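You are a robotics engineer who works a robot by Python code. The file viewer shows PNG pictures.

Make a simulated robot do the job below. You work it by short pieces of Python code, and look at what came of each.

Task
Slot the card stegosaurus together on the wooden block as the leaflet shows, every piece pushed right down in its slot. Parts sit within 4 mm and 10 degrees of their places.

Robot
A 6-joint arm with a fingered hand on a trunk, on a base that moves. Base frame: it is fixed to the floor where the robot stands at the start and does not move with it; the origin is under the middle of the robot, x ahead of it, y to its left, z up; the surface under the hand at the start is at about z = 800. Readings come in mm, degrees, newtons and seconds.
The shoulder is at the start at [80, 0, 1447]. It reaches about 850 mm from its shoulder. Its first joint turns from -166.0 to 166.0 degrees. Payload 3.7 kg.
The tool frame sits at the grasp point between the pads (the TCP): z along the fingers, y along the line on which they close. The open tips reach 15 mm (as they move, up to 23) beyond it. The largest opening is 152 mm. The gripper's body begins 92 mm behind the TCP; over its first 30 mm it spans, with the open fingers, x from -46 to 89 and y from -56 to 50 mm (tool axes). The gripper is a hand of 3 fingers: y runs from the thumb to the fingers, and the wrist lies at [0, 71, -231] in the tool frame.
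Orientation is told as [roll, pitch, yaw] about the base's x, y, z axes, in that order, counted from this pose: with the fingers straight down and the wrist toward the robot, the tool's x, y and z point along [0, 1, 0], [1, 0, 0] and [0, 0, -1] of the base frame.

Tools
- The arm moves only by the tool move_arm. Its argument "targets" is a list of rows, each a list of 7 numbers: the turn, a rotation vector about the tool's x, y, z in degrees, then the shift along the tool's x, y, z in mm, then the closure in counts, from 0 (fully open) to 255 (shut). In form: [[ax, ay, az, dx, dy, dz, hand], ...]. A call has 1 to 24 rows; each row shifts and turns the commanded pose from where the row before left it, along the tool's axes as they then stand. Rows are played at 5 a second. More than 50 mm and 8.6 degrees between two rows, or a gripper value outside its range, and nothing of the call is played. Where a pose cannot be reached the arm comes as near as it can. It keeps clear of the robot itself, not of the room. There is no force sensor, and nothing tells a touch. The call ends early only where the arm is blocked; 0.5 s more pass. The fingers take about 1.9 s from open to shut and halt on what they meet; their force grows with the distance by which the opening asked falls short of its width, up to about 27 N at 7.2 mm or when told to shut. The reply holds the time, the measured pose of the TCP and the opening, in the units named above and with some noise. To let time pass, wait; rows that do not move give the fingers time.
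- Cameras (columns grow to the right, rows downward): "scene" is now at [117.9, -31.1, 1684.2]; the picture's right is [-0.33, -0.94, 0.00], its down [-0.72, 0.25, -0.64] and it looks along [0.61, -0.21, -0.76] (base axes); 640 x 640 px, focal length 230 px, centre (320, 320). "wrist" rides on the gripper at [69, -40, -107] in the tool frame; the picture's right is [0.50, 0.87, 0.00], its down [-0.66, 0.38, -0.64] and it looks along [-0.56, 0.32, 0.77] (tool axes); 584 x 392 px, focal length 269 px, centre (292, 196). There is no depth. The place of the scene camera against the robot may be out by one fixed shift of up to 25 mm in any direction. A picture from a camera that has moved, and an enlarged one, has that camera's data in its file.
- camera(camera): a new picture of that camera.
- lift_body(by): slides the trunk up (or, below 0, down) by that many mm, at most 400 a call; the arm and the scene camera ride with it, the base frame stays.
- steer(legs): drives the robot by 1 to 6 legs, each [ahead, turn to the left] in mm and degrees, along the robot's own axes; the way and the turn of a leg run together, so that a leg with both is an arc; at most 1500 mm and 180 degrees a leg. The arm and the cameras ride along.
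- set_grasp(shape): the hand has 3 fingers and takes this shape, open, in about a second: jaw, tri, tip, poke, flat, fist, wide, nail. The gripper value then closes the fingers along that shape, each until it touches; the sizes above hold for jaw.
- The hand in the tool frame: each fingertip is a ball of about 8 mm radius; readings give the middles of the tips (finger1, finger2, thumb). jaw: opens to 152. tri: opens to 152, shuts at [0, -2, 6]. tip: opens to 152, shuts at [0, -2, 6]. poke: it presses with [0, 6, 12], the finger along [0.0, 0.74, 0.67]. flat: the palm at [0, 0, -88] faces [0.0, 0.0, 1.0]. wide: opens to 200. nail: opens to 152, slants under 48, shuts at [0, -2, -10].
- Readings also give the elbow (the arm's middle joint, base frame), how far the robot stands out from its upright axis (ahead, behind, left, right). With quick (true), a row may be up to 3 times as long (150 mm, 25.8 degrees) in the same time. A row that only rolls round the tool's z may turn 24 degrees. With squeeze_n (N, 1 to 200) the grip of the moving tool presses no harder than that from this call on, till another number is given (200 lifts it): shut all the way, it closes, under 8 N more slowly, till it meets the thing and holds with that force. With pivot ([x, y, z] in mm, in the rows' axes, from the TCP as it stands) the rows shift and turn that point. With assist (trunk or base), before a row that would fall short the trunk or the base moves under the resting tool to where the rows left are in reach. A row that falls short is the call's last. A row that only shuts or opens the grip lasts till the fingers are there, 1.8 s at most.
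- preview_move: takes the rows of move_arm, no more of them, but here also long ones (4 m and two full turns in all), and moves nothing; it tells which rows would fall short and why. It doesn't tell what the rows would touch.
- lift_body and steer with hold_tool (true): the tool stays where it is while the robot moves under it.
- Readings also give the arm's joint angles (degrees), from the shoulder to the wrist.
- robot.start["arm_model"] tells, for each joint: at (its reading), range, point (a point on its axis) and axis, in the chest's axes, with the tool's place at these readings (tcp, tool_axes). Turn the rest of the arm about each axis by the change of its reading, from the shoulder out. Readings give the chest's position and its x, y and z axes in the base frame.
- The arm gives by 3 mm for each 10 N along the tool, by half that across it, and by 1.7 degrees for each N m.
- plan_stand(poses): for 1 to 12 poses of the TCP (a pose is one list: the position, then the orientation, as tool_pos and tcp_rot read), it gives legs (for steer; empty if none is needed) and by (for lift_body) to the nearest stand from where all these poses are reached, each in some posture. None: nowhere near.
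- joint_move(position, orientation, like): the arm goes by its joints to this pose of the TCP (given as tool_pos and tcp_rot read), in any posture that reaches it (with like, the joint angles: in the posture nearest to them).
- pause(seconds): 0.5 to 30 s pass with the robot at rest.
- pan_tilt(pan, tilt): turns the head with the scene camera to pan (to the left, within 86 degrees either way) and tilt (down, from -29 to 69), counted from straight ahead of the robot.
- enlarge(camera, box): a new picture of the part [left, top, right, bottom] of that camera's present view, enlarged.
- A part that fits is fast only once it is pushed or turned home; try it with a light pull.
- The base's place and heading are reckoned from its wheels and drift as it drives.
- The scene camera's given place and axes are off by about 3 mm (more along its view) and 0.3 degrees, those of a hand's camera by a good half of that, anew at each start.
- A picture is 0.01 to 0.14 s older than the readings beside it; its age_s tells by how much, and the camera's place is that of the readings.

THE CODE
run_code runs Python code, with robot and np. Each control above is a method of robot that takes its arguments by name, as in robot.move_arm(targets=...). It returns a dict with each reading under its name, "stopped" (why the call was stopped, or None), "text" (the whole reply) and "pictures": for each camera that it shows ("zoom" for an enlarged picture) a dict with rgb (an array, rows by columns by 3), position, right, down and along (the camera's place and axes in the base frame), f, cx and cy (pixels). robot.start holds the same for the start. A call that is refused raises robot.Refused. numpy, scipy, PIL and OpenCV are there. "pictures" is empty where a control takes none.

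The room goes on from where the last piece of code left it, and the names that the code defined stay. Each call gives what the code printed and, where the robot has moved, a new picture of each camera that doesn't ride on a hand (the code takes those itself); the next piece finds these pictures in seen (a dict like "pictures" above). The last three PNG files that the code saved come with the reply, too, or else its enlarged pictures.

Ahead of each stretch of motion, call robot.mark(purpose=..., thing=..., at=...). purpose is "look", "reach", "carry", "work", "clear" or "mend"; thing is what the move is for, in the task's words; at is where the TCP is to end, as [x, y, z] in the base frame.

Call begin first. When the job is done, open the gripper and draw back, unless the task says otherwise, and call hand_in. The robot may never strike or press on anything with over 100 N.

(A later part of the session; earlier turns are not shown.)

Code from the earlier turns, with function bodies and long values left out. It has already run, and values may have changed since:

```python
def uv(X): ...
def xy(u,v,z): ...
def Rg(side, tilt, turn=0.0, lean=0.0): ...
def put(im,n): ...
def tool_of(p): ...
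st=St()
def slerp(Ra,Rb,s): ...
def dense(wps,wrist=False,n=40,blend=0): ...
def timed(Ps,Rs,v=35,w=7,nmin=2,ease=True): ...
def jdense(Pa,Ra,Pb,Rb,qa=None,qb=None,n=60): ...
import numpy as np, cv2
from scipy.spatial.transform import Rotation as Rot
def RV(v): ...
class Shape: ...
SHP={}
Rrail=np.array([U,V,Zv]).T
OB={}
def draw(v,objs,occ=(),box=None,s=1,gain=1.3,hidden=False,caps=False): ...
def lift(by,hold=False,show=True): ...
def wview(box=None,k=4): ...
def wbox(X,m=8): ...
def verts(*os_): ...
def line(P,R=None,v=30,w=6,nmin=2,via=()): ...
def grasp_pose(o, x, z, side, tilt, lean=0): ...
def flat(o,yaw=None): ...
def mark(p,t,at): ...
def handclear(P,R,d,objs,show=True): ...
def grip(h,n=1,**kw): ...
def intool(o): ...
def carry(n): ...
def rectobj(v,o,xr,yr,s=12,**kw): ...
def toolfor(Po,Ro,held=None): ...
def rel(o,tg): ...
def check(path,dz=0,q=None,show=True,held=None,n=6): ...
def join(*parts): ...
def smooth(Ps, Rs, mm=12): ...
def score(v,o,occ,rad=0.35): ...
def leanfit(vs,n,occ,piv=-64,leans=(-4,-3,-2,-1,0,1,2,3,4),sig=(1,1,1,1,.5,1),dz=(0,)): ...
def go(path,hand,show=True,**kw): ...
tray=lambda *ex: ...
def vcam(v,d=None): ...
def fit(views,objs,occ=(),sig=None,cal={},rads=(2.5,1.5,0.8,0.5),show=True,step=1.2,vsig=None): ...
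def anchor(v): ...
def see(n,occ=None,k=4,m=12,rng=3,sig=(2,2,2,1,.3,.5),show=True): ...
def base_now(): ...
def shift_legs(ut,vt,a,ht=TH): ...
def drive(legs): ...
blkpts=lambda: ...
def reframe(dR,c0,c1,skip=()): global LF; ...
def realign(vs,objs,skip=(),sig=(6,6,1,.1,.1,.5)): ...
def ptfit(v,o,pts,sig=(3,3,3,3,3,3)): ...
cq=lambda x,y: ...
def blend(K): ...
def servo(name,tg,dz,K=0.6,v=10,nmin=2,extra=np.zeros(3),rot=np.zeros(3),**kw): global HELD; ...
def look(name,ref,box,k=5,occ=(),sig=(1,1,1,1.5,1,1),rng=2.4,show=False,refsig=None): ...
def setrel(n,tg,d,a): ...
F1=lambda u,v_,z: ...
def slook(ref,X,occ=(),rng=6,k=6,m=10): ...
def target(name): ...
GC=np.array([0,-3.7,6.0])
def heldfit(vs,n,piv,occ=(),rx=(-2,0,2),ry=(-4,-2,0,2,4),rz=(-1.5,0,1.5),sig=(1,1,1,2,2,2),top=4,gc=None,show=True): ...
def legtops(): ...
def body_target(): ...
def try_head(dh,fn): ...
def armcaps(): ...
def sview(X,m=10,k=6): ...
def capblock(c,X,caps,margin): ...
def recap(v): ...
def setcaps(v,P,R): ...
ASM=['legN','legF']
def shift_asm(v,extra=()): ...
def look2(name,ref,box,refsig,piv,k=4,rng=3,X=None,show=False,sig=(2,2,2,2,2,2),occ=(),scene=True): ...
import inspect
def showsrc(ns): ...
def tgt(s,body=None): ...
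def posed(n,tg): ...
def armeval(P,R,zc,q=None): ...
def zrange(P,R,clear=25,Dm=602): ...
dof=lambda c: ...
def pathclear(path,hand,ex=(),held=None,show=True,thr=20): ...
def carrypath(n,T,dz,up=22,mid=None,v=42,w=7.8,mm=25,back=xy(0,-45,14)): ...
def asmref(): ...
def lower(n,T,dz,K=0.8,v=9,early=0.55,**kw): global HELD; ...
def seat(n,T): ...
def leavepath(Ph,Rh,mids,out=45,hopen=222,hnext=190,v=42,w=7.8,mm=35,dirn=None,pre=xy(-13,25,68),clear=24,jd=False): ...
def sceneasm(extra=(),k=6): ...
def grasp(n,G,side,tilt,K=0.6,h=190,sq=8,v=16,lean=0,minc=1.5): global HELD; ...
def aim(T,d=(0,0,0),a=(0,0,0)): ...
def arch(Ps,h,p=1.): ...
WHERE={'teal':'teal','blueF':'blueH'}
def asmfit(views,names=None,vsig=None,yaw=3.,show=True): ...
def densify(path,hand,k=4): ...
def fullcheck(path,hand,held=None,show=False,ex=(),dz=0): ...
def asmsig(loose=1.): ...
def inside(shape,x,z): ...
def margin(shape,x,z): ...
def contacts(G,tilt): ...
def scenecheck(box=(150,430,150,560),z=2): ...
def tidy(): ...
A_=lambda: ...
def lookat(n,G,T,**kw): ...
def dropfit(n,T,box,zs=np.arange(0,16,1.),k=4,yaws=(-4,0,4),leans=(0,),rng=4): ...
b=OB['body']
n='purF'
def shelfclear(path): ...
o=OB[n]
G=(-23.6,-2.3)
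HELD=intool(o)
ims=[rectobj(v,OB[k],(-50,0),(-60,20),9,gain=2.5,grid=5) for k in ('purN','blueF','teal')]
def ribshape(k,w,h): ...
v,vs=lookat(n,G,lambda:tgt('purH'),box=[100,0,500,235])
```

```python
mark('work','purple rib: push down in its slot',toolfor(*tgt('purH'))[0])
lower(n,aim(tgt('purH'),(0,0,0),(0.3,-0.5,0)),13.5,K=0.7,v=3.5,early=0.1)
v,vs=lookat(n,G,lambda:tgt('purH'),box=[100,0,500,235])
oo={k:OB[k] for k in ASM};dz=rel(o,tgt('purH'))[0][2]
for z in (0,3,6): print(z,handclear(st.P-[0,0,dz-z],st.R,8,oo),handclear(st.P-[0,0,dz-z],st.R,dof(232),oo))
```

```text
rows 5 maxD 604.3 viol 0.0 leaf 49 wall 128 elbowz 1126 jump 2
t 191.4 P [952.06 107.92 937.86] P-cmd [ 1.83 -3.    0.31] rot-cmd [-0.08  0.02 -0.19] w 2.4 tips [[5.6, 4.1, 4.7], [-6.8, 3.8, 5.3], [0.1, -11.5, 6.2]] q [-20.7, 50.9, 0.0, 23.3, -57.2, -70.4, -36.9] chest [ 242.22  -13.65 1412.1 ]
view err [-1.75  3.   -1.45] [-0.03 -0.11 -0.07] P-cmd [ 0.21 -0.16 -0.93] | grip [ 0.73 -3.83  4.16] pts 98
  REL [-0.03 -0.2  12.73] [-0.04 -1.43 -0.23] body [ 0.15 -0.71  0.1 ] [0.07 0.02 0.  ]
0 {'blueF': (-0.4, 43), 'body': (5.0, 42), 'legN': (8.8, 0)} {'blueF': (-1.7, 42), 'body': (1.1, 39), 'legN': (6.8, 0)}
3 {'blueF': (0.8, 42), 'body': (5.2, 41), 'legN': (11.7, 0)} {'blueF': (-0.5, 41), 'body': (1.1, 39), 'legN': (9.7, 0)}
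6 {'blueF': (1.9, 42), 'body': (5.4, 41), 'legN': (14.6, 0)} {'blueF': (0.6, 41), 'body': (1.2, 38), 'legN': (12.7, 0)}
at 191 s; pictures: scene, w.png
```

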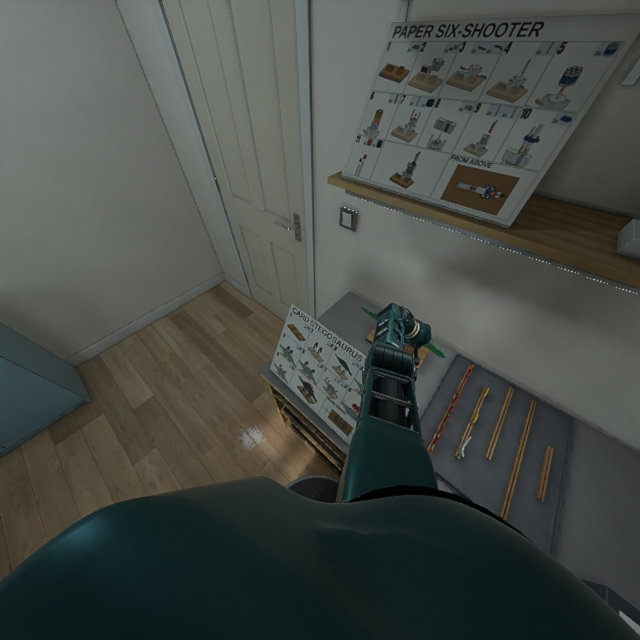

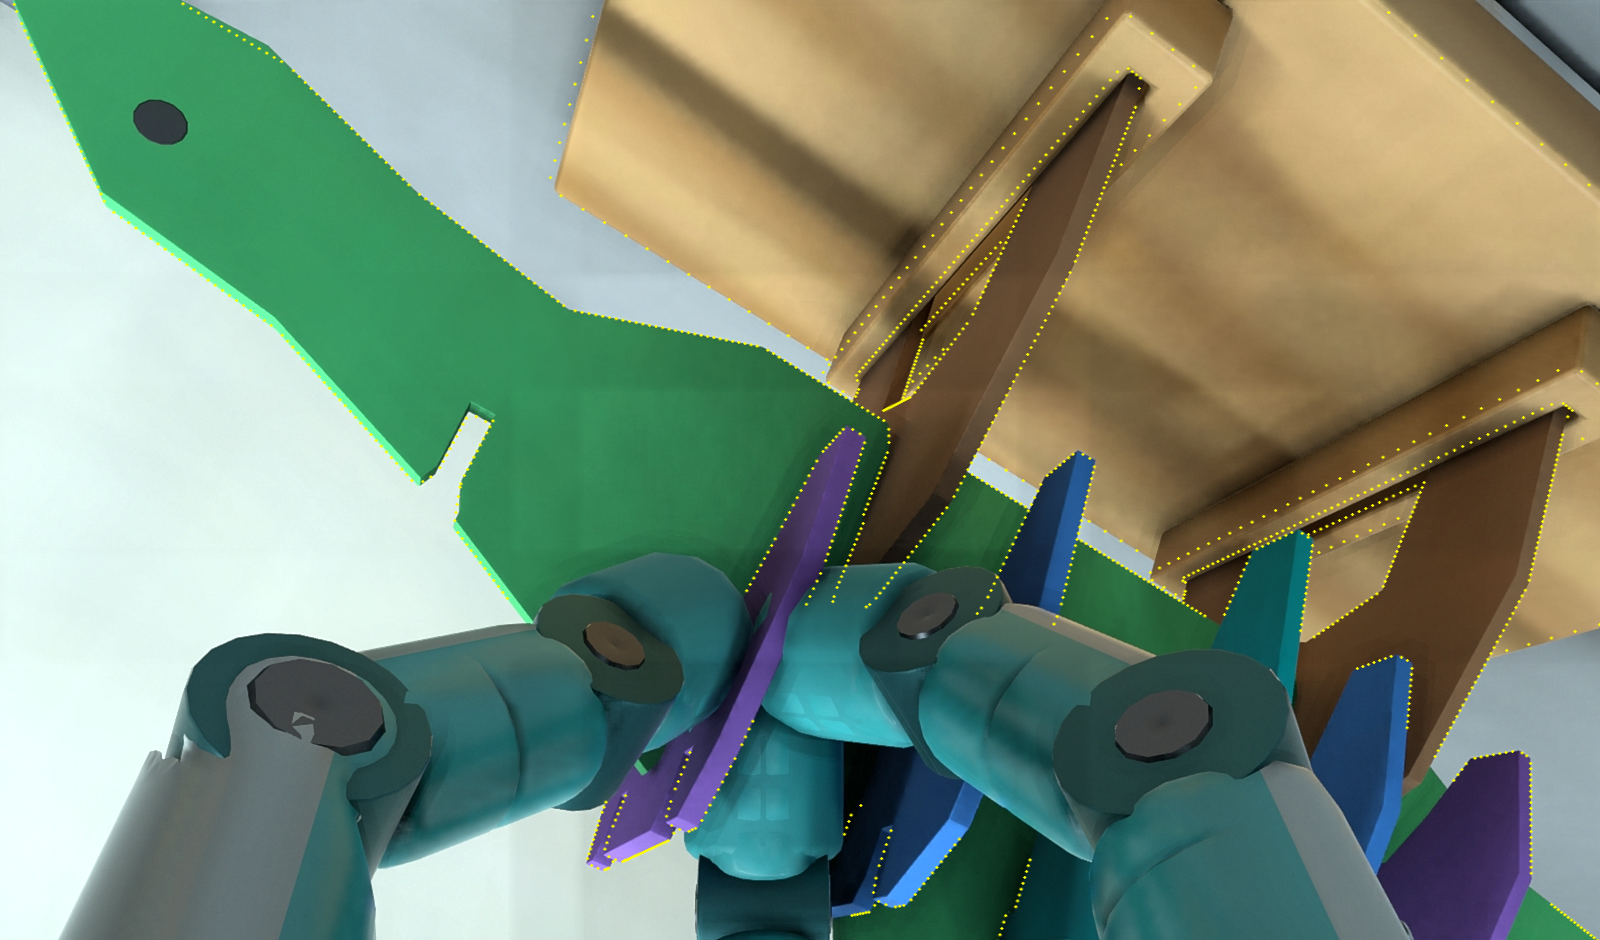

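```python
r=lift(-12.5);carry(n)
b.P=b.P+target('body')[1]@[-1,0,0]
for k in WHERE: OB[k].P=OB[k].P+target('body')[1]@[-1,0,0]
v,vs=lookat(n,G,lambda:tgt('purH'),box=[100,0,500,235],loose=2)
for k in WHERE: print(k,*rel(OB[k],tgt(WHERE[k])))
```

```text
t 192.3 P [952.45 106.86 925.79] P-cmd [ 2.22 -4.06  0.75] rot-cmd [-0.07 -0.05 -0.24] w 2.8 tips [[5.6, 4.1, 4.7], [-6.8, 3.8, 5.3], [0.1, -11.5, 6.2]] q [-20.7, 51.0, 0.0, 23.1, -57.2, -70.3, -36.7] chest [ 243.97  -14.2  1398.5 ]
view err [-2.04  2.97 -1.41] [-0.02 -0.05 -0.04] P-cmd [ 0.24 -1.18 -0.57] | grip [ 0.7  -3.88  4.02] pts 88
  REL [ 0.09 -0.21  0.58] [ 0.1 -0.8 -0.2] body [-0.89 -0.69  0.11] [-0.24  0.01  0.03]
teal [ 0.06  0.71 -0.06] [ 0.38 -0.2   0.05]
blueF [ 0.19  0.79 -0.12] [ 0.53 -0.42  4.76]
blueN [ 0.12  0.31 -0.01] [0.2  0.4  4.52]
purN [-0.09  0.94  0.01] [ 0.12  0.19 -0.83]
at 192 s; pictures: scene, w.png
```

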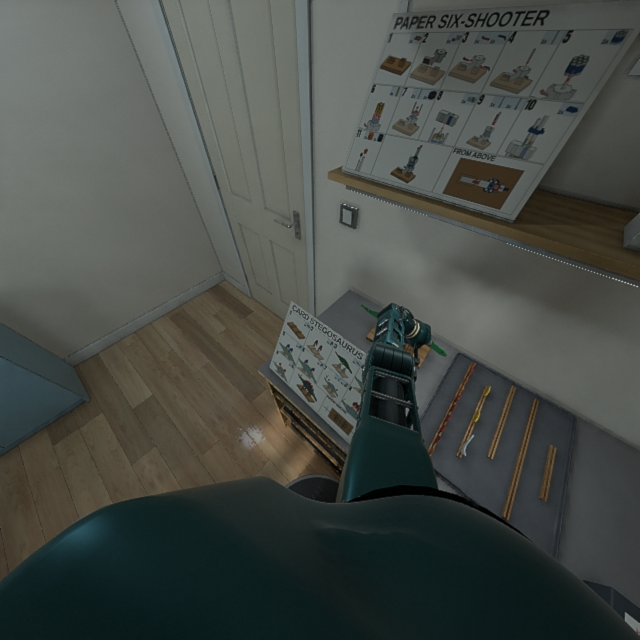

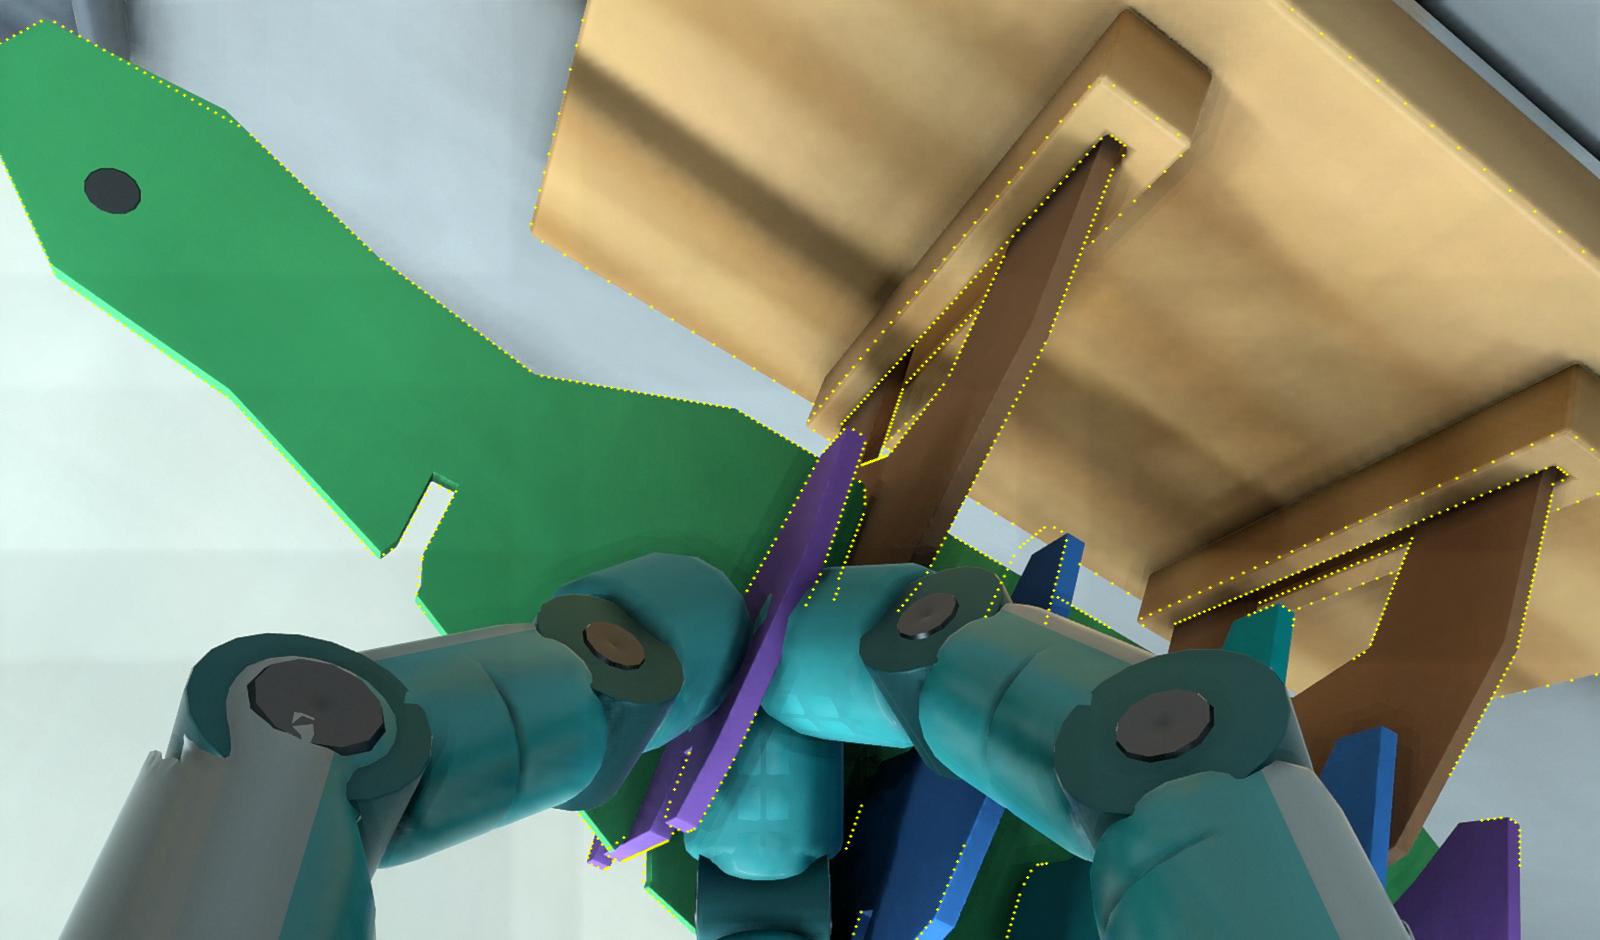

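```python
WHERE['purF']='purH';ASM.append('purF');OB['blueF'].P,OB['blueF'].R=aim(tgt('blueH'),a=(0,0,-1));tidy()
oo={k:OB[k] for k in ASM}
def placepose(T,G,side,tilt,dz=0,lean=0):
    R2=T[1]@Rrail.T@Rg(side,tilt,0,lean);return T[0]+T[1]@[G[0],0,G[1]+dz]-R2@GC,R2
def bestclear(P,R,Dm=602):
    out=[]
    for zc in range(1100,1480,4):
        e=armeval(P,R,zc)
        if e and e[0]<=Dm and e[1]>=1: out.append((round(e[2]),zc,round(e[0]),round(e[1])))
    return max(out) if out else None
for nm,s,Gs in (('spike','spike',((-8,9),(-4,9),(-10,8))),('yelN','yelT',((-3.5,10),(-14.5,-1),(-14,1))),('yelF','yelH',((-11,6),(-14,1)))):
    for G_ in Gs:
        for t in ((30,34,38,42) if nm!='yelF' else (34,38,42)):
            T=tgt(s);dzs=[dz for dz in np.arange(0,22,.5) if min([c[0] for c in handclear(*placepose(T,G_,-1,t,dz),8,oo).values()]+[9])>0.8]
            dz=dzs[0] if dzs else 22
            print(nm,G_,t,'marg',[round(margin(OB[nm].shape,*c),1) for c in contacts(G_,t)],'dz',dz,bestclear(*placepose(T,G_,-1,t,dz)),'pick',(zrange(*grasp_pose(flat(OB[nm]),*G_,-1,t)) or [0,0])[:2])
```

```text
spike (-8, 9) 30 marg [4.3, 6.9, 2.5] dz 9.0 (22, 1292, 601, 27) pick (1305, 1475)
spike (-8, 9) 34 marg [4.4, 6.9, 2.1] dz 9.0 (26, 1324, 602, 27) pick (1310, 1475)
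spike (-8, 9) 38 marg [4.5, 6.9, 1.8] dz 9.0 (22, 1344, 602, 27) pick (1315, 1475)
spike (-8, 9) 42 marg [4.6, 6.9, 1.4] dz 9.0 (13, 1356, 601, 29) pick (1315, 1475)
spike (-4, 9) 30 marg [7.9, 6.4, 2.6] dz 11.5 (19, 1280, 601, 28) pick (1305, 1475)
spike (-4, 9) 34 marg [8.0, 6.4, 2.1] dz 11.5 (25, 1316, 602, 27) pick (1310, 1475)
spike (-4, 9) 38 marg [8.1, 6.4, 1.7] dz 11.5 (21, 1336, 601, 28) pick (1315, 1475)
spike (-4, 9) 42 marg [8.3, 6.4, 1.3] dz 11.5 (15, 1352, 601, 28) pick (1315, 1475)
spike (-10, 8) 30 marg [2.1, 8.1, 3.8] dz 8.5 (22, 1296, 601, 28) pick (1305, 1475)
spike (-10, 8) 34 marg [2.1, 8.1, 3.4] dz 8.0 (22, 1324, 601, 28) pick (1310, 1475)
spike (-10, 8) 38 marg [2.2, 8.1, 3.0] dz 7.5 (18, 1344, 601, 28) pick (1315, 1475)
spike (-10, 8) 42 marg [2.4, 8.1, 2.6] dz 7.0 (14, 1360, 602, 27) pick (1320, 1475)
yelN (-3.5, 10) 30 marg [7.7, 6.0, 2.4] dz 16.0 (51, 1356, 601, 28) pick (1240, 1385)
yelN (-3.5, 10) 34 marg [8.2, 6.0, 1.9] dz 17.0 (51, 1380, 601, 28) pick (1255, 1395)
yelN (-3.5, 10) 38 marg [8.7, 6.0, 1.5] dz 18.0 (45, 1396, 601, 28) pick (1265, 1400)
yelN (-3.5, 10) 42 marg [8.8, 6.0, 1.1] dz 19.0 (38, 1408, 600, 29) pick (1270, 1400)
yelN (-14.5, -1) 30 marg [1.6, 7.3, 6.9] dz 22 (52, 1376, 601, 28) pick (1250, 1390)
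yelN (-14.5, -1) 34 marg [1.9, 7.3, 7.3] dz 21.5 (49, 1396, 602, 27) pick (1260, 1395)
yelN (-14.5, -1) 38 marg [2.2, 7.3, 7.8] dz 20.5 (40, 1408, 601, 28) pick (1270, 1400)
yelN (-14.5, -1) 42 marg [2.3, 7.3, 8.2] dz 19.0 (30, 1416, 601, 28) pick (1280, 1400)
yelN (-14, 1) 30 marg [1.7, 7.4, 7.5] dz 21.0 (53, 1376, 601, 28) pick (1250, 1390)
yelN (-14, 1) 34 marg [2.1, 7.4, 8.0] dz 20.0 (50, 1396, 602, 27) pick (1260, 1395)
yelN (-14, 1) 38 marg [2.4, 7.4, 8.5] dz 19.5 (41, 1408, 601, 28) pick (1270, 1400)
yelN (-14, 1) 42 marg [2.8, 7.4, 8.8] dz 18.5 (31, 1416, 601, 28) pick (1280, 1400)
yelF (-11, 6) 34 marg [4.3, 7.3, 5.9] dz 10.5 (84, 1428, 602, 27) pick (1125, 1195)
yelF (-11, 6) 38 marg [4.7, 7.3, 5.5] dz 10.0 (76, 1436, 600, 29) pick (1150, 1220)
yelF (-11, 6) 42 marg [5.0, 7.3, 5.1] dz 9.0 (71, 1444, 601, 28) pick (1170, 1240)
yelF (-14, 1) 34 marg [2.1, 7.4, 8.0] dz 12.5 (81, 1428, 601, 28) pick (1130, 1200)
yelF (-14, 1) 38 marg [2.4, 7.4, 8.5] dz 12.0 (77, 1440, 602, 27) pick (1155, 1225)
yelF (-14, 1) 42 marg [2.8, 7.4, 8.8] dz 11.0 (68, 1444, 600, 29) pick (1175, 1240)
at 192 s; pictures: none, as the robot has not moved
```

```python
for nm,s,Gs,sides in (('yelN','yelT',((-11,9),(-10,8)),(1,)),('yelN','yelT',((-3,11),(-5,11),(-2,11.5)),(-1,)),('yelF','yelH',((-3,11),),(1,)),('yelF','yelH',((-11,9),),(-1,))):
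  for side in sides:
    for G_ in Gs:
        for t in ((24,27,30,34,38) if (nm,side)!=('yelF',-1) else (34,38)):
            T=tgt(s);dzs=[dz for dz in np.arange(0,22,.5) if min([c[0] for c in handclear(*placepose(T,G_,side,t,dz),8,oo).values()]+[9])>0.5]
            dz=dzs[0] if dzs else 22
            print(nm,side,G_,t,'marg',[round(margin(OB[nm].shape,*c),1) for c in contacts(G_,t)],'dz',dz,bestclear(*placepose(T,G_,side,t,dz)),'pick',(zrange(*grasp_pose(flat(OB[nm]),*G_,side,t)) or [0,0])[:2],handclear(*placepose(T,G_,side,t,dz),dof(230),oo))
```

```text
yelN 1 (-11, 9) 24 marg [3.1, 4.9, 4.0] dz 10.5 None pick (1270, 1445) {'body': (1.7, 60), 'purN': (4.0, 72)}
yelN 1 (-11, 9) 27 marg [3.3, 4.9, 3.7] dz 10.0 None pick (1280, 1455) {'body': (1.7, 60), 'purN': (3.3, 72)}
yelN 1 (-11, 9) 30 marg [3.5, 4.9, 3.4] dz 10.0 None pick (1285, 1460) {'body': (1.8, 60), 'purN': (3.0, 72)}
yelN 1 (-11, 9) 34 marg [3.8, 4.9, 2.9] dz 9.0 None pick (1295, 1460) {'body': (1.8, 60), 'purN': (1.8, 73)}
yelN 1 (-11, 9) 38 marg [4.2, 4.9, 2.5] dz 8.5 (-6, 1216, 602, 24) pick (1300, 1465) {'purN': (1.2, 73), 'body': (1.8, 60)}
yelN 1 (-10, 8) 24 marg [4.2, 6.3, 5.0] dz 12.0 None pick (1270, 1445) {'body': (0.7, 60), 'purN': (4.4, 72)}
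yelN 1 (-10, 8) 27 marg [4.4, 6.3, 4.7] dz 11.5 None pick (1280, 1450) {'body': (0.7, 60), 'purN': (3.7, 72)}
yelN 1 (-10, 8) 30 marg [4.6, 6.3, 4.4] dz 11.0 None pick (1285, 1455) {'body': (0.8, 60), 'purN': (3.0, 72)}
yelN 1 (-10, 8) 34 marg [5.0, 6.3, 3.9] dz 10.5 None pick (1295, 1460) {'body': (0.8, 60), 'purN': (2.0, 73)}
yelN 1 (-10, 8) 38 marg [5.3, 6.3, 3.5] dz 10.0 (-7, 1212, 602, 24) pick (1300, 1465) {'body': (0.8, 60), 'purN': (1.2, 73), 'blueN': (19.9, 80)}
yelN -1 (-3, 11) 24 marg [6.5, 5.0, 2.0] dz 14.5 (41, 1300, 601, 27) pick (1220, 1370) {'body': (4.2, 60), 'purN': (11.4, 39)}
yelN -1 (-3, 11) 27 marg [6.9, 5.0, 1.7] dz 15.0 (48, 1332, 601, 27) pick (1230, 1380) {'body': (4.5, 60), 'purN': (11.4, 39)}
yelN -1 (-3, 11) 30 marg [7.2, 5.0, 1.4] dz 15.5 (52, 1356, 602, 27) pick (1240, 1385) {'body': (5.0, 60), 'purN': (11.3, 39)}
yelN -1 (-3, 11) 34 marg [7.7, 5.0, 0.9] dz 16.5 (52, 1380, 602, 27) pick (1255, 1395) {'body': (4.9, 30), 'purN': (11.2, 41)}
yelN -1 (-3, 11) 38 marg [8.3, 5.0, 0.5] dz 17.5 (46, 1396, 601, 28) pick (1265, 1400) {'body': (4.4, 30), 'purN': (11.0, 41)}
yelN -1 (-5, 11) 24 marg [5.3, 5.0, 2.0] dz 14.5 (44, 1308, 602, 27) pick (1220, 1375) {'body': (3.0, 0), 'purN': (11.9, 39)}
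yelN -1 (-5, 11) 27 marg [5.6, 5.0, 1.7] dz 14.0 (48, 1336, 601, 28) pick (1230, 1380) {'body': (3.0, 0), 'purN': (11.7, 39)}
yelN -1 (-5, 11) 30 marg [6.0, 5.0, 1.4] dz 14.0 (52, 1360, 602, 27) pick (1240, 1390) {'body': (3.3, 0), 'purN': (11.5, 39)}
yelN -1 (-5, 11) 34 marg [6.5, 5.0, 0.9] dz 13.5 (48, 1380, 601, 28) pick (1255, 1395) {'body': (3.3, 0), 'purN': (11.2, 39)}
yelN -1 (-5, 11) 38 marg [7.0, 5.0, 0.5] dz 13.0 (43, 1396, 601, 28) pick (1265, 1400) {'body': (3.1, 60), 'purN': (10.8, 41)}
yelN -1 (-2, 11.5) 24 marg [6.7, 4.5, 1.5] dz 15.5 (43, 1300, 602, 27) pick (1220, 1370) {'body': (5.0, 30), 'purN': (11.4, 39)}
yelN -1 (-2, 11.5) 27 marg [7.1, 4.5, 1.2] dz 16.5 (50, 1332, 602, 27) pick (1230, 1380) {'body': (4.7, 30), 'purN': (11.4, 39)}
yelN -1 (-2, 11.5) 30 marg [7.5, 4.5, 0.9] dz 16.5 (54, 1356, 602, 27) pick (1240, 1385) {'body': (4.4, 30), 'purN': (11.2, 41)}
yelN -1 (-2, 11.5) 34 marg [8.0, 4.5, 0.4] dz 17.5 (53, 1380, 602, 27) pick (1250, 1395) {'body': (3.9, 30), 'purN': (11.1, 41)}
yelN -1 (-2, 11.5) 38 marg [8.5, 4.5, 0.0] dz 18.0 (48, 1396, 601, 28) pick (1265, 1400) {'body': (3.4, 30), 'purN': (10.8, 41)}
yelF 1 (-3, 11) 24 marg [6.5, 5.0, 2.0] dz 14.5 (51, 1340, 601, 27) pick (1115, 1225) {'body': (3.7, 30), 'purF': (15.0, 11)}
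yelF 1 (-3, 11) 27 marg [6.9, 5.0, 1.7] dz 15.0 (54, 1364, 601, 28) pick (1140, 1255) {'body': (4.3, 30), 'purF': (14.9, 11)}
yelF 1 (-3, 11) 30 marg [7.2, 5.0, 1.4] dz 15.5 (56, 1384, 601, 27) pick (1165, 1275) {'body': (4.8, 30), 'purF': (14.8, 11)}
yelF 1 (-3, 11) 34 marg [7.7, 5.0, 0.9] dz 16.5 (54, 1404, 601, 28) pick (1185, 1295) {'body': (4.9, 0), 'purF': (14.7, 11)}
yelF 1 (-3, 11) 38 marg [8.3, 5.0, 0.5] dz 17.5 (50, 1420, 602, 27) pick (1205, 1310) {'body': (4.4, 0), 'purF': (14.6, 12)}
yelF -1 (-11, 9) 34 marg [3.8, 4.9, 2.9] dz 7.0 (81, 1424, 600, 29) pick (1120, 1200) {'purF': (1.1, 74), 'body': (1.8, 60), 'blueF': (19.1, 80)}
yelF -1 (-11, 9) 38 marg [4.2, 4.9, 2.5] dz 6.5 (76, 1436, 601, 29) pick (1150, 1225) {'purF': (1.0, 74), 'body': (1.8, 60), 'blueF': (18.9, 80)}
at 192 s; pictures: none, as the robot has not moved
```

```python
n='yelN';G=(-5,10.3);SIDE,TILT=-1,29
Pg,Rg_=grasp_pose(flat(OB[n]),*G,SIDE,TILT);Ph=Pg+xy(-10,0,34)
ZP=1352;DZ=st.chest[2]-ZP;Pe=Ph+[0,0,DZ]
P1=st.Pc+xy(-18,-3,56)
Pj,Rj=jdense(P1,st.Rc,Pe,Rg_)
Ps,Rs=smooth(*join(dense([(st.Pc,st.Rc),(P1,st.Rc)]),(arch(Pj,xy(0,0,12),.7),Rj)),mm=25)
path=timed(Ps,Rs,v=45,w=8.2);hs=[236]*2+[190]*(len(path)-2)
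fullcheck(path,hs,show=True);print([uv(p[0]).round().tolist() for p in path[:6]],shelfclear(path))
print(np.round(armeval(Ph,Rg_,ZP)[:4]),np.round(armeval(Pg,Rg_,ZP)[:4]),handclear(Pg,Rg_,27,OB))
```

```text
u v z  D viol leaf wall elbowz | joints
   [946, 110, 939, 592, 0, 31, 132, 1096, -21, 45, 39, -55, -76, -45]
   [943, 69, 970, 557, 0, 38, 135, 1070, -15, 39, 61, -39, -88, -43]
   [948, 12, 958, 554, 0, 42, 128, 1066, -5, 38, 62, -22, -90, -24]
   [941, -50, 945, 553, 0, 75, 135, 1061, 4, 37, 62, -5, -91, -5]
   [920, -108, 931, 554, 0, 119, 157, 1056, 13, 36, 62, 12, -92, 14]
   [888, -154, 919, 555, 0, 165, 189, 1052, 22, 34, 62, 30, -93, 33]
   [853, -183, 916, 556, 0, 203, 222, 1048, 31, 33, 61, 47, -93, 51]
   [850, -185, 917, 556, 0, 206, 226, 1048, 32, 33, 61, 48, -93, 52]
  rows 26 maxD 591.9 viol 0.0 leaf 31 wall 128 elbowz 1048 jump 15
  hand {'purF': (-0.7, 0, 60), 'blueF': (-0.2, 0, 41), 'body': (2.8, 0, 39), 'legN': (12.3, 0, 0)} | piece 
[[946.0, 110.0, 939.0], [937.0, 108.0, 968.0], [936.0, 95.0, 978.0], [940.0, 82.0, 974.0], [943.0, 69.0, 970.0], [945.0, 56.0, 967.0]] 153.54821012201646
[ 556.   22.  191. 1001.] [ 581.   29.  193. 1015.] {'yelN': (8.1, 30), 'r4': (9.2, 80), 'floor': (9.3, 0), 'spike': (17.9, 53)}
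at 192 s; pictures: none, as the robot has not moved
```

```python
mark('clear','purple rib',P1);r=grip(236)
mark('reach','yellow disc',Pg);r=go(path,hs)
vs=scenecheck();tidy()
r=lift(ZP-st.chest[2])
v=see(n,rng=5,k=5)
put(draw(v,[OB[n]],tray(),gain=1.5),'w.png')
```

```text
t 193.4 P [952.26 106.73 925.45] P-cmd [ 2.02 -4.19  0.41] rot-cmd [-0.08 -0.03 -0.24] w 11.0 tips [[10.2, 5.6, 5.9], [-10.7, 6.1, 5.9], [0.2, -15.2, 5.5]] q [-20.7, 51.0, 0.0, 23.1, -57.2, -70.3, -36.7] chest [ 243.97  -14.2  1398.5 ]
t 199.5 P [ 852.49 -188.91  917.85] P-cmd [ 2.17 -3.91  0.92] rot-cmd [-0.17  0.17  0.11] w 39.0 tips [[22.8, 13.2, 6.1], [-24.0, 14.7, 6.0], [-0.7, -27.8, 6.0]] q [31.7, 34.9, 0.0, 58.5, 47.8, -92.9, 51.4] chest [ 244.09  -14.27 1398.5 ]
scene shift at objects [-0.9   2.96  0.39]
body [-0.21 -0.64  0.1 ] [-0.29 -0.02 -0.06]
teal [ 0.07  0.2  -0.47] [ 0.21  0.49 -0.17]
blueF [ 0.08 -0.13 -0.23] [ 3.33  0.27 -2.87]
blueN [ 0.1  -0.18 -0.19] [0.25 0.2  4.02]
purN [-0.15  0.23 -0.  ] [ 0.22  0.19 -2.13]
purF [ 0.19 -0.97 -0.42] [-0.34 -0.33  2.67]
t 200.7 P [ 852.04 -188.87  869.44] P-cmd [ 1.72 -3.87 -0.99] rot-cmd [-0.15  0.22  0.22] w 39.0 tips [[22.8, 13.2, 6.1], [-24.0, 14.7, 6.0], [-0.7, -27.8, 6.0]] q [31.7, 34.9, 0.0, 58.5, 47.8, -92.8, 51.3] chest [ 242.05  -14.81 1353.5 ]
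yelN [ 867.49 -181.97  821.62] rot [-0.61  0.08  0.05] sd [0.06 0.11 0.42 0.29 0.28 0.16] [(0, 70, 70)]
at 201 s; pictures: scene, s.png, w.png
```

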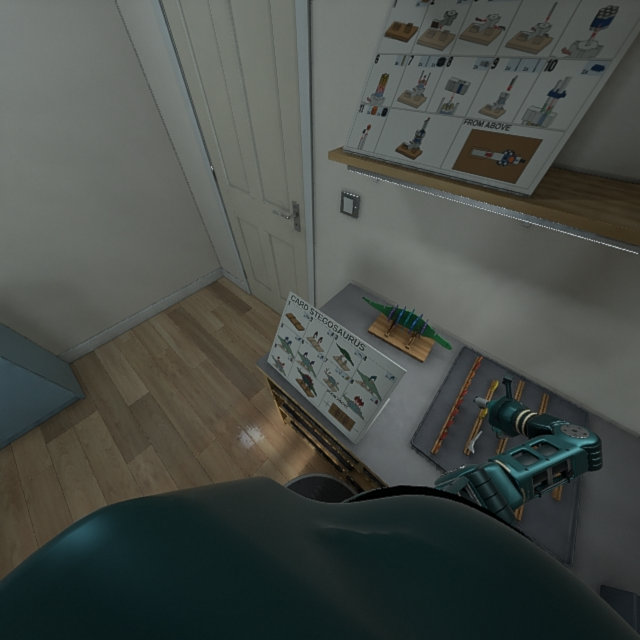

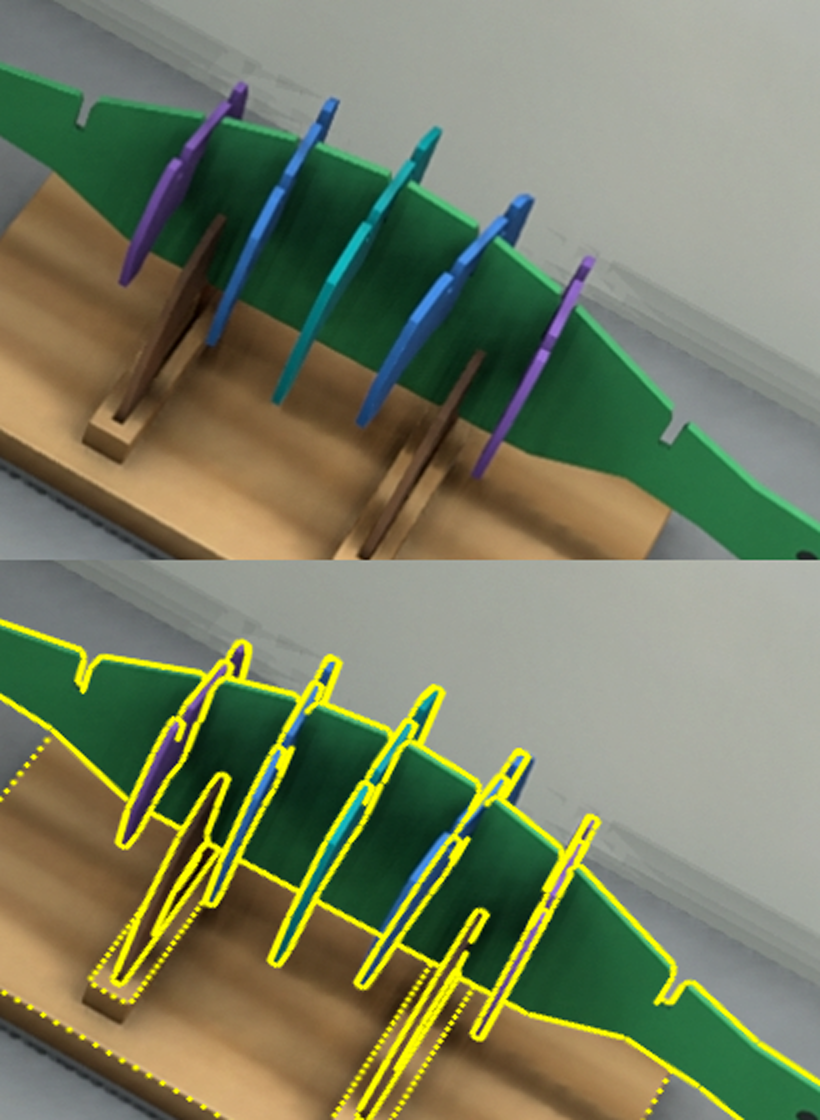

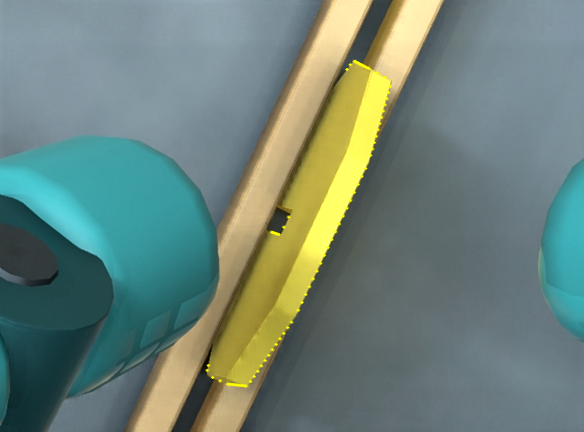

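```python
def yawsearch(vs,names=None,ys=np.arange(-12,12.1,1.5)):
    allo=list(asmref().values())
    for k in names or [k for k in WHERE if k in ASM]:
        T_=tgt(WHERE[k]);c=[]
        for y in ys:
            OB[k].P,OB[k].R=aim(T_,a=(0,0,y));c.append((sum(score(v_,OB[k],allo,0.8) for v_ in vs),y))
        OB[k].P,OB[k].R=aim(T_,a=(0,0,max(c)[1]))
def scenecheck(box=(150,430,150,560),z=2):
    vs=sceneasm();yawsearch([vs]);asmfit([vs],yaw=1.5);a,b,c,d=box
    put(cv2.resize(np.vstack([draw(vs,[],gain=1.6)[a:b,c:d],draw(vs,list(asmref().values()),gain=1.6)[a:b,c:d]]),None,fx=z,fy=z,interpolation=cv2.INTER_CUBIC),'s.png');return vs
vs=scenecheck();tidy()
```

```text
scene shift at objects [-0.83  3.55  0.27]
body [ 0.01 -0.63  0.1 ] [-0.35 -0.01 -0.04]
teal [-0.01  0.23 -0.44] [ 0.12  0.64 -0.25]
blueF [ 0.03 -0.01 -0.26] [-0.01  0.22 -7.34]
blueN [ 0.04 -0.17 -0.12] [0.16 0.05 3.92]
purN [ 0.01  0.28 -0.12] [ 0.14  0.18 -2.2 ]
purF [-0.   -0.41 -0.26] [ 0.15 -0.02  3.85]
at 201 s; pictures: s.png
```

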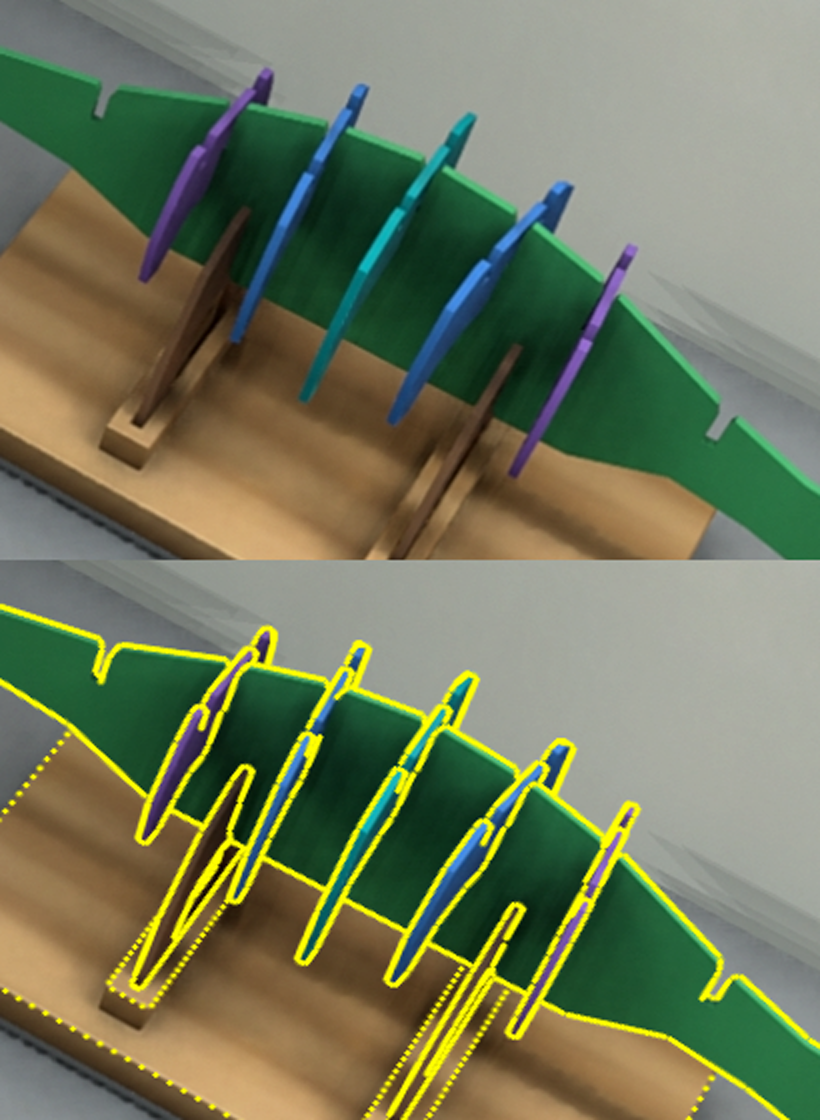

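```python
def approach(n,G,side,tilt,K=0.8,h=190,v=16,lean=0,minc=1.5,k=5):
    off=K*(st.P-st.Pc);Pg,R=grasp_pose(flat(OB[n]),*G,side,tilt,lean)
    path=line(Pg-off,R,v=v);rep,_=check(path,show=False);assert rep[:,4].max()==0 and rep[:,3].max()<606
    b,_=pathclear([(P+off,R_) for P,R_ in path],h);assert all(c[0]>minc for c in b.values())
    r=go(path,h,show=False);assert r is not None
    o=OB[n];v=see(n,rng=2.5,k=k,show=False,sig=(1.5,1.5,1.5,1,.3,.5));g=o.R.T@(st.P+st.R@GC-o.P)
    print('grip point on piece',g,'wanted',G,'P-cmd',uv(st.P-st.Pc));put(draw(v,[o],tray(),gain=1.5),'w.png');return g
def close(n,G,sq=8,k=5,occ=None):
    global HELD
    o=OB[n];grip(255,squeeze_n=sq);v=wview(wbox(verts(o),14),k)
    g=o.R.T@(st.P+st.R@GC-o.P);G=(g[0],g[2])
    heldfit([v],n,G,occ=tray(n),rx=(-3,-1.5,0,1.5,3),ry=(-2,0,2),rz=(-1.5,0,1.5),top=3,gc=GC);HELD=intool(o)
    g=o.R.T@(st.P+st.R@GC-o.P);print('grip point',g,np.degrees(Rot.from_matrix(Rrail.T@o.R).as_rotvec()))
    put(draw(v,[o],tray(),gain=1.5),'w.png');return (g[0],g[2])
g=approach(n,G,SIDE,TILT)
```

```text
rows 3 maxD 580.1 viol 0.0 leaf 193 wall 218 elbowz 1006 jump 5
  hand {'yelN': (8.4, 2, 30), 'floor': (9.9, 2, 0), 'r4': (10.4, 2, 80), 'spike': (18.8, 2, 53)} | piece 
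grip point on piece [-4.7  -0.57 10.71] wanted (-5, 10.3) P-cmd [ 2.69 -2.92  1.7 ]
at 202 s; pictures: scene, w.png
```

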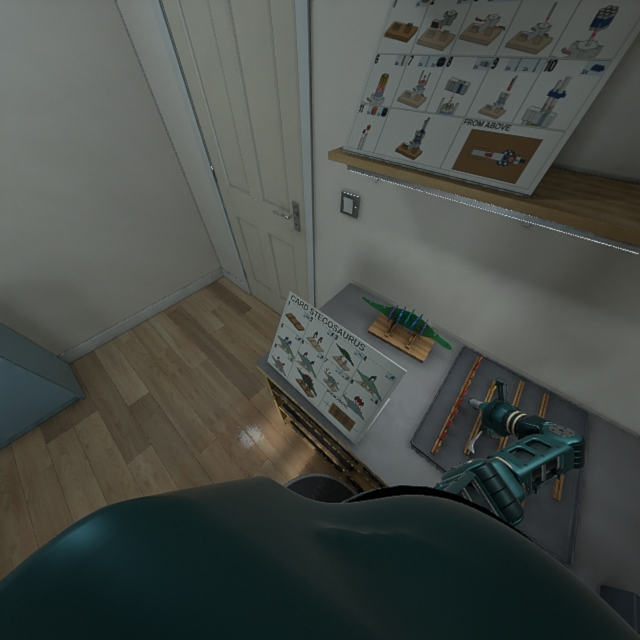

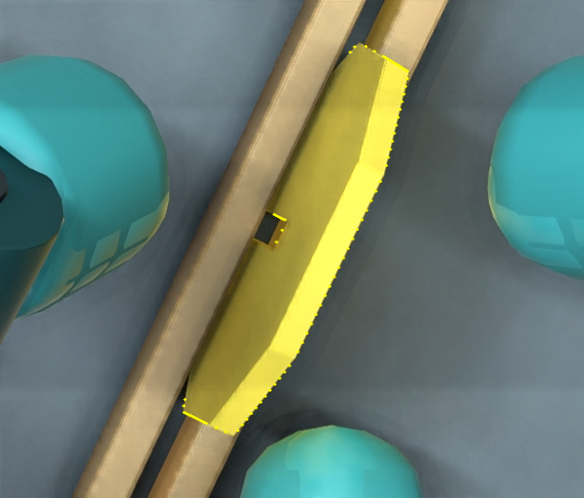

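```python
G=close(n,G,sq=7)
o=OB[n];T=tgt('yelT');Pt,Rt=toolfor(*T)
path=carrypath(n,T,42,mid=[(xy(945,-30,1005),slerp(st.Rc,Rt,.6)),(xy(962,170,1010),Rt)],mm=35,up=22,back=xy(0,-15,35))
fullcheck(path,255,n,show=True);print([uv(p[0]).round().tolist() for p in path[:4]],[uv(p[0]).round().tolist() for p in path[-5:]])
```

```text
t 203.4 P [ 858.34 -186.71  838.47] P-cmd [ 0.13 -4.13  0.51] rot-cmd [-0.17  0.29  0.03] w 5.3 tips [[8.7, 5.3, 6.6], [-7.9, 4.4, 7.1], [-0.6, -12.6, 6.2]] q [31.0, 37.6, 0.0, 46.3, 47.9, -85.8, 44.8] chest [ 242.29  -14.96 1353.5 ]
scores [4.54, 4.47, 4.44] grip in tool [-0.27 -4.4   6.06] turned [-3.78  1.81  0.41]
grip point [-7.07 -0.71  9.64] [-4.75  1.91  0.5 ]
   u v z  D viol leaf wall elbowz | joints
   [859, -182, 851, 573, 0, 192, 217, 1011, 31, 36, 53, 48, -88, 48]
   [875, -153, 907, 548, 0, 177, 201, 1010, 27, 35, 65, 48, -94, 60]
   [907, -96, 952, 539, 0, 151, 169, 1024, 20, 38, 69, 49, -94, 69]
   [939, -37, 996, 539, 0, 121, 137, 1046, 13, 43, 69, 48, -92, 77]
   [951, 40, 1007, 538, 0, 80, 125, 1049, 5, 44, 69, 46, -87, 82]
   [958, 120, 1009, 545, 0, 46, 119, 1055, -4, 45, 66, 43, -80, 87]
   [960, 199, 1006, 559, 0, 38, 116, 1068, -12, 48, 60, 40, -72, 90]
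   [957, 257, 978, 580, 0, 40, 119, 1080, -18, 51, 48, 39, -62, 88]
   [957, 262, 966, 586, 0, 39, 119, 1083, -18, 51, 44, 40, -59, 87]
  rows 16 maxD 586.0 viol 0.0 leaf 38 wall 116 elbowz 1009 jump 7
  hand {'spike': (16.1, 0, 52), 'r4': (18.5, 0, 80)} | piece {'body': (7.1, 63)}
[[859.0, -182.0, 851.0], [862.0, -176.0, 878.0], [875.0, -153.0, 907.0], [891.0, -124.0, 930.0]] [[961.0, 160.0, 1009.0], [960.0, 199.0, 1006.0], [958.0, 238.0, 997.0], [957.0, 257.0, 978.0], [957.0, 262.0, 966.0]]
at 203 s; pictures: scene, w.png
```

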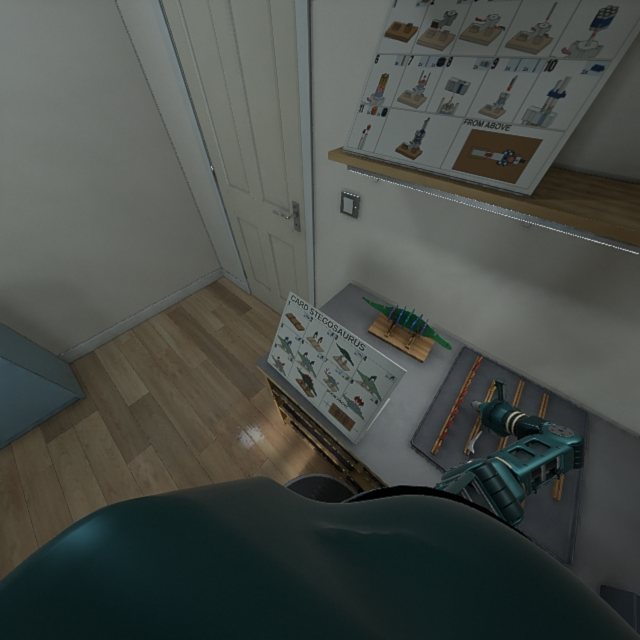

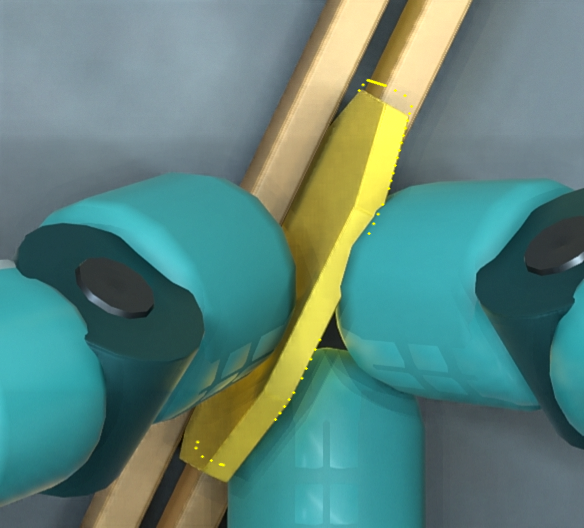

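```python
def refit(n,G,k=5,occ=None,R0=None,rx=(-3,-1.5,0,1.5,3),ry=(-2,0,2),rz=(-1.5,0,1.5)):
    global HELD
    o=OB[n];st.P,st.R=tool_of(st.w)
    if R0 is not None: o.R=R0.copy()
    o.P=st.P+st.R@GC-o.R@[G[0],0,G[1]];v=wview(wbox(verts(o),14),k);st.P,st.R=v['TP'].copy(),v['TR'].copy()
    heldfit([v],n,G,occ=[] if occ is None else occ,rx=rx,ry=ry,rz=rz,top=4,gc=GC);HELD=intool(o)
    g=o.R.T@(st.P+st.R@GC-o.P);print('grip point',g,np.degrees(Rot.from_matrix(Rrail.T@o.R).as_rotvec()))
    put(draw(v,[o],[] if occ is None else occ,gain=1.5),'w.png');return (g[0],g[2])
def close(n,g,sq=7):
    R0=OB[n].R.copy();grip(255,squeeze_n=sq);return refit(n,(g[0],g[-1]),occ=tray(n),R0=R0)
G=refit(n,(-4.7,10.7),occ=tray(n),R0=Rrail@RV([-0.6,0,0]))
```

```text
scores [7.48, 7.47, 7.42, 7.42] grip in tool [ 0.85 -4.75  5.35] turned [-1.92 -0.18 -0.62]
grip point [-5.12 -1.01  9.68] [-2.52 -0.18 -0.62]
at 203 s; pictures: w.png
```

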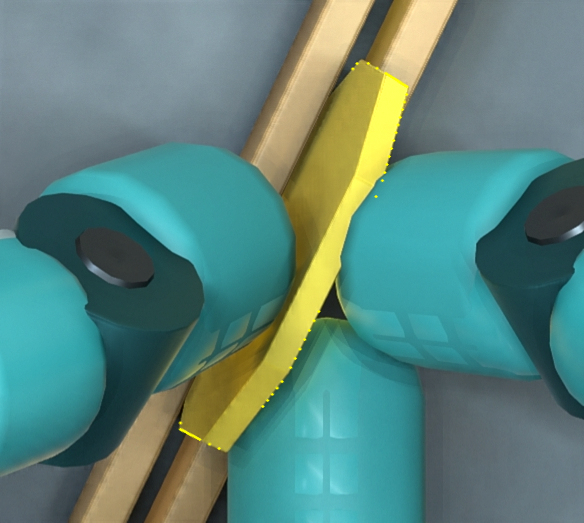

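```python
o.R=o.R@RV([1.5,0,0]);o.P=st.P+st.R@[0,-3.7,6]-o.R@[G[0],0,G[1]];HELD=intool(o)
T=tgt('yelT');Pt,Rt=toolfor(*T)
path=carrypath(n,T,42,mid=[(xy(945,-30,1005),slerp(st.Rc,Rt,.6)),(xy(962,170,1010),Rt)],mm=35,up=22,back=xy(0,-15,35))
rep,b_,bh=fullcheck(path,255,n);assert rep[:,5].min()>25
mark('carry','yellow disc',Pt+[0,0,14])
r=go(path,255);carry(n)
G=refit(n,G,k=6,occ=list(asmref().values()),rx=(-4,-2,0,2,4));import shutil;shutil.copy('w.png','w0.png')
v,vs=lookat(n,G,lambda:tgt('yelT'),box=[130,0,500,260],hf=False,show=True)
```

```text
rows 16 maxD 595.8 viol 0.0 leaf 45 wall 113 elbowz 1009 jump 8
  hand {'spike': (16.2, 0, 52), 'r4': (18.8, 0, 80)} | piece {'body': (7.1, 63)}
t 207.1 P [961.84 262.51 966.36] P-cmd [ 2.51 -1.    0.2 ] rot-cmd [-0.17  0.16  0.14] w 4.4 tips [[7.7, 4.4, 5.2], [-6.3, 4.0, 6.5], [0.6, -11.8, 5.9]] q [-18.6, 56.9, 0.0, 34.7, 37.7, -59.1, 85.2] chest [ 242.23  -14.67 1353.5 ]
scores [7.37, 7.35, 6.71, 6.69] grip in tool [ 0.72 -4.79  4.92] turned [-2.    0.33 -0.48]
grip point [-5.21 -1.03  8.34] [-2.13  0.08  2.69]
blk [971.95 167.88 832.57] rot [ 0.02 -0.01  3.08] sd [0.01 0.01 0.01 0.01 0.01 0.01] [(0, 37, 62)]
legN [975.06 123.02 888.91] rot [0.85 0.   3.17] sd [0.2  0.4  0.05 0.5  0.05 0.05] []
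legF [970.48 212.69 888.92] rot [ 0.21 -0.03  3.15] sd [0.14 0.23 0.05 0.41 0.05 0.05] [(0, 23, 26)]
body [972.6  167.77 888.97] rot [ 0.01 -0.02  3.03] sd [0.23 0.18 0.05 0.13 0.05 0.08] [(0, 136, 143)]
teal [972.34 167.86 936.98] rot [-0.01 -0.04  3.1 ] sd [0.34 0.41 0.1  0.65 0.54 0.82] [(0, 14, 14)]
blueF [974.2  138.02 933.16] rot [ 0.03 -0.17 -4.09] sd [0.25 0.47 0.1  0.7  0.63 0.84] [(0, 5, 5)]
blueN [970.88 197.5  933.2 ] rot [-0.34 -0.21  6.98] sd [0.21 0.23 0.1  0.18 0.14 0.16] [(0, 147, 149)]
purN [969.23 227.99 923.18] rot [-0.17 -0.03  0.66] sd [0.2  0.24 0.1  0.32 0.22 0.26] [(0, 69, 80)]
purF [975.55 107.67 923.15] rot [ 0.14 -0.37  6.89] sd [0.5 0.6 0.1 0.7 0.7 1. ] []
yelN [968.14 267.96 952.36] rot [-1.76  0.71  2.41] sd [0.27 0.32 0.39 0.62 0.72 0.31] [(0, 42, 44)]
view 0 [-1.3   0.48 -0.04] [ 0.03  0.04 -0.07]
view err [-1.3   0.48 -0.04] [ 0.03  0.04 -0.07] P-cmd [ 1.08 -0.44  0.15] | grip [-0.11 -4.67  6.33] pts 42
  REL [ 0.82  0.31 43.05] [-1.76  0.74 -0.62] body [-0.13 -0.65  0.1 ] [ 0.02  0.   -0.05]
at 207 s; pictures: scene, w0.png, w.png
```

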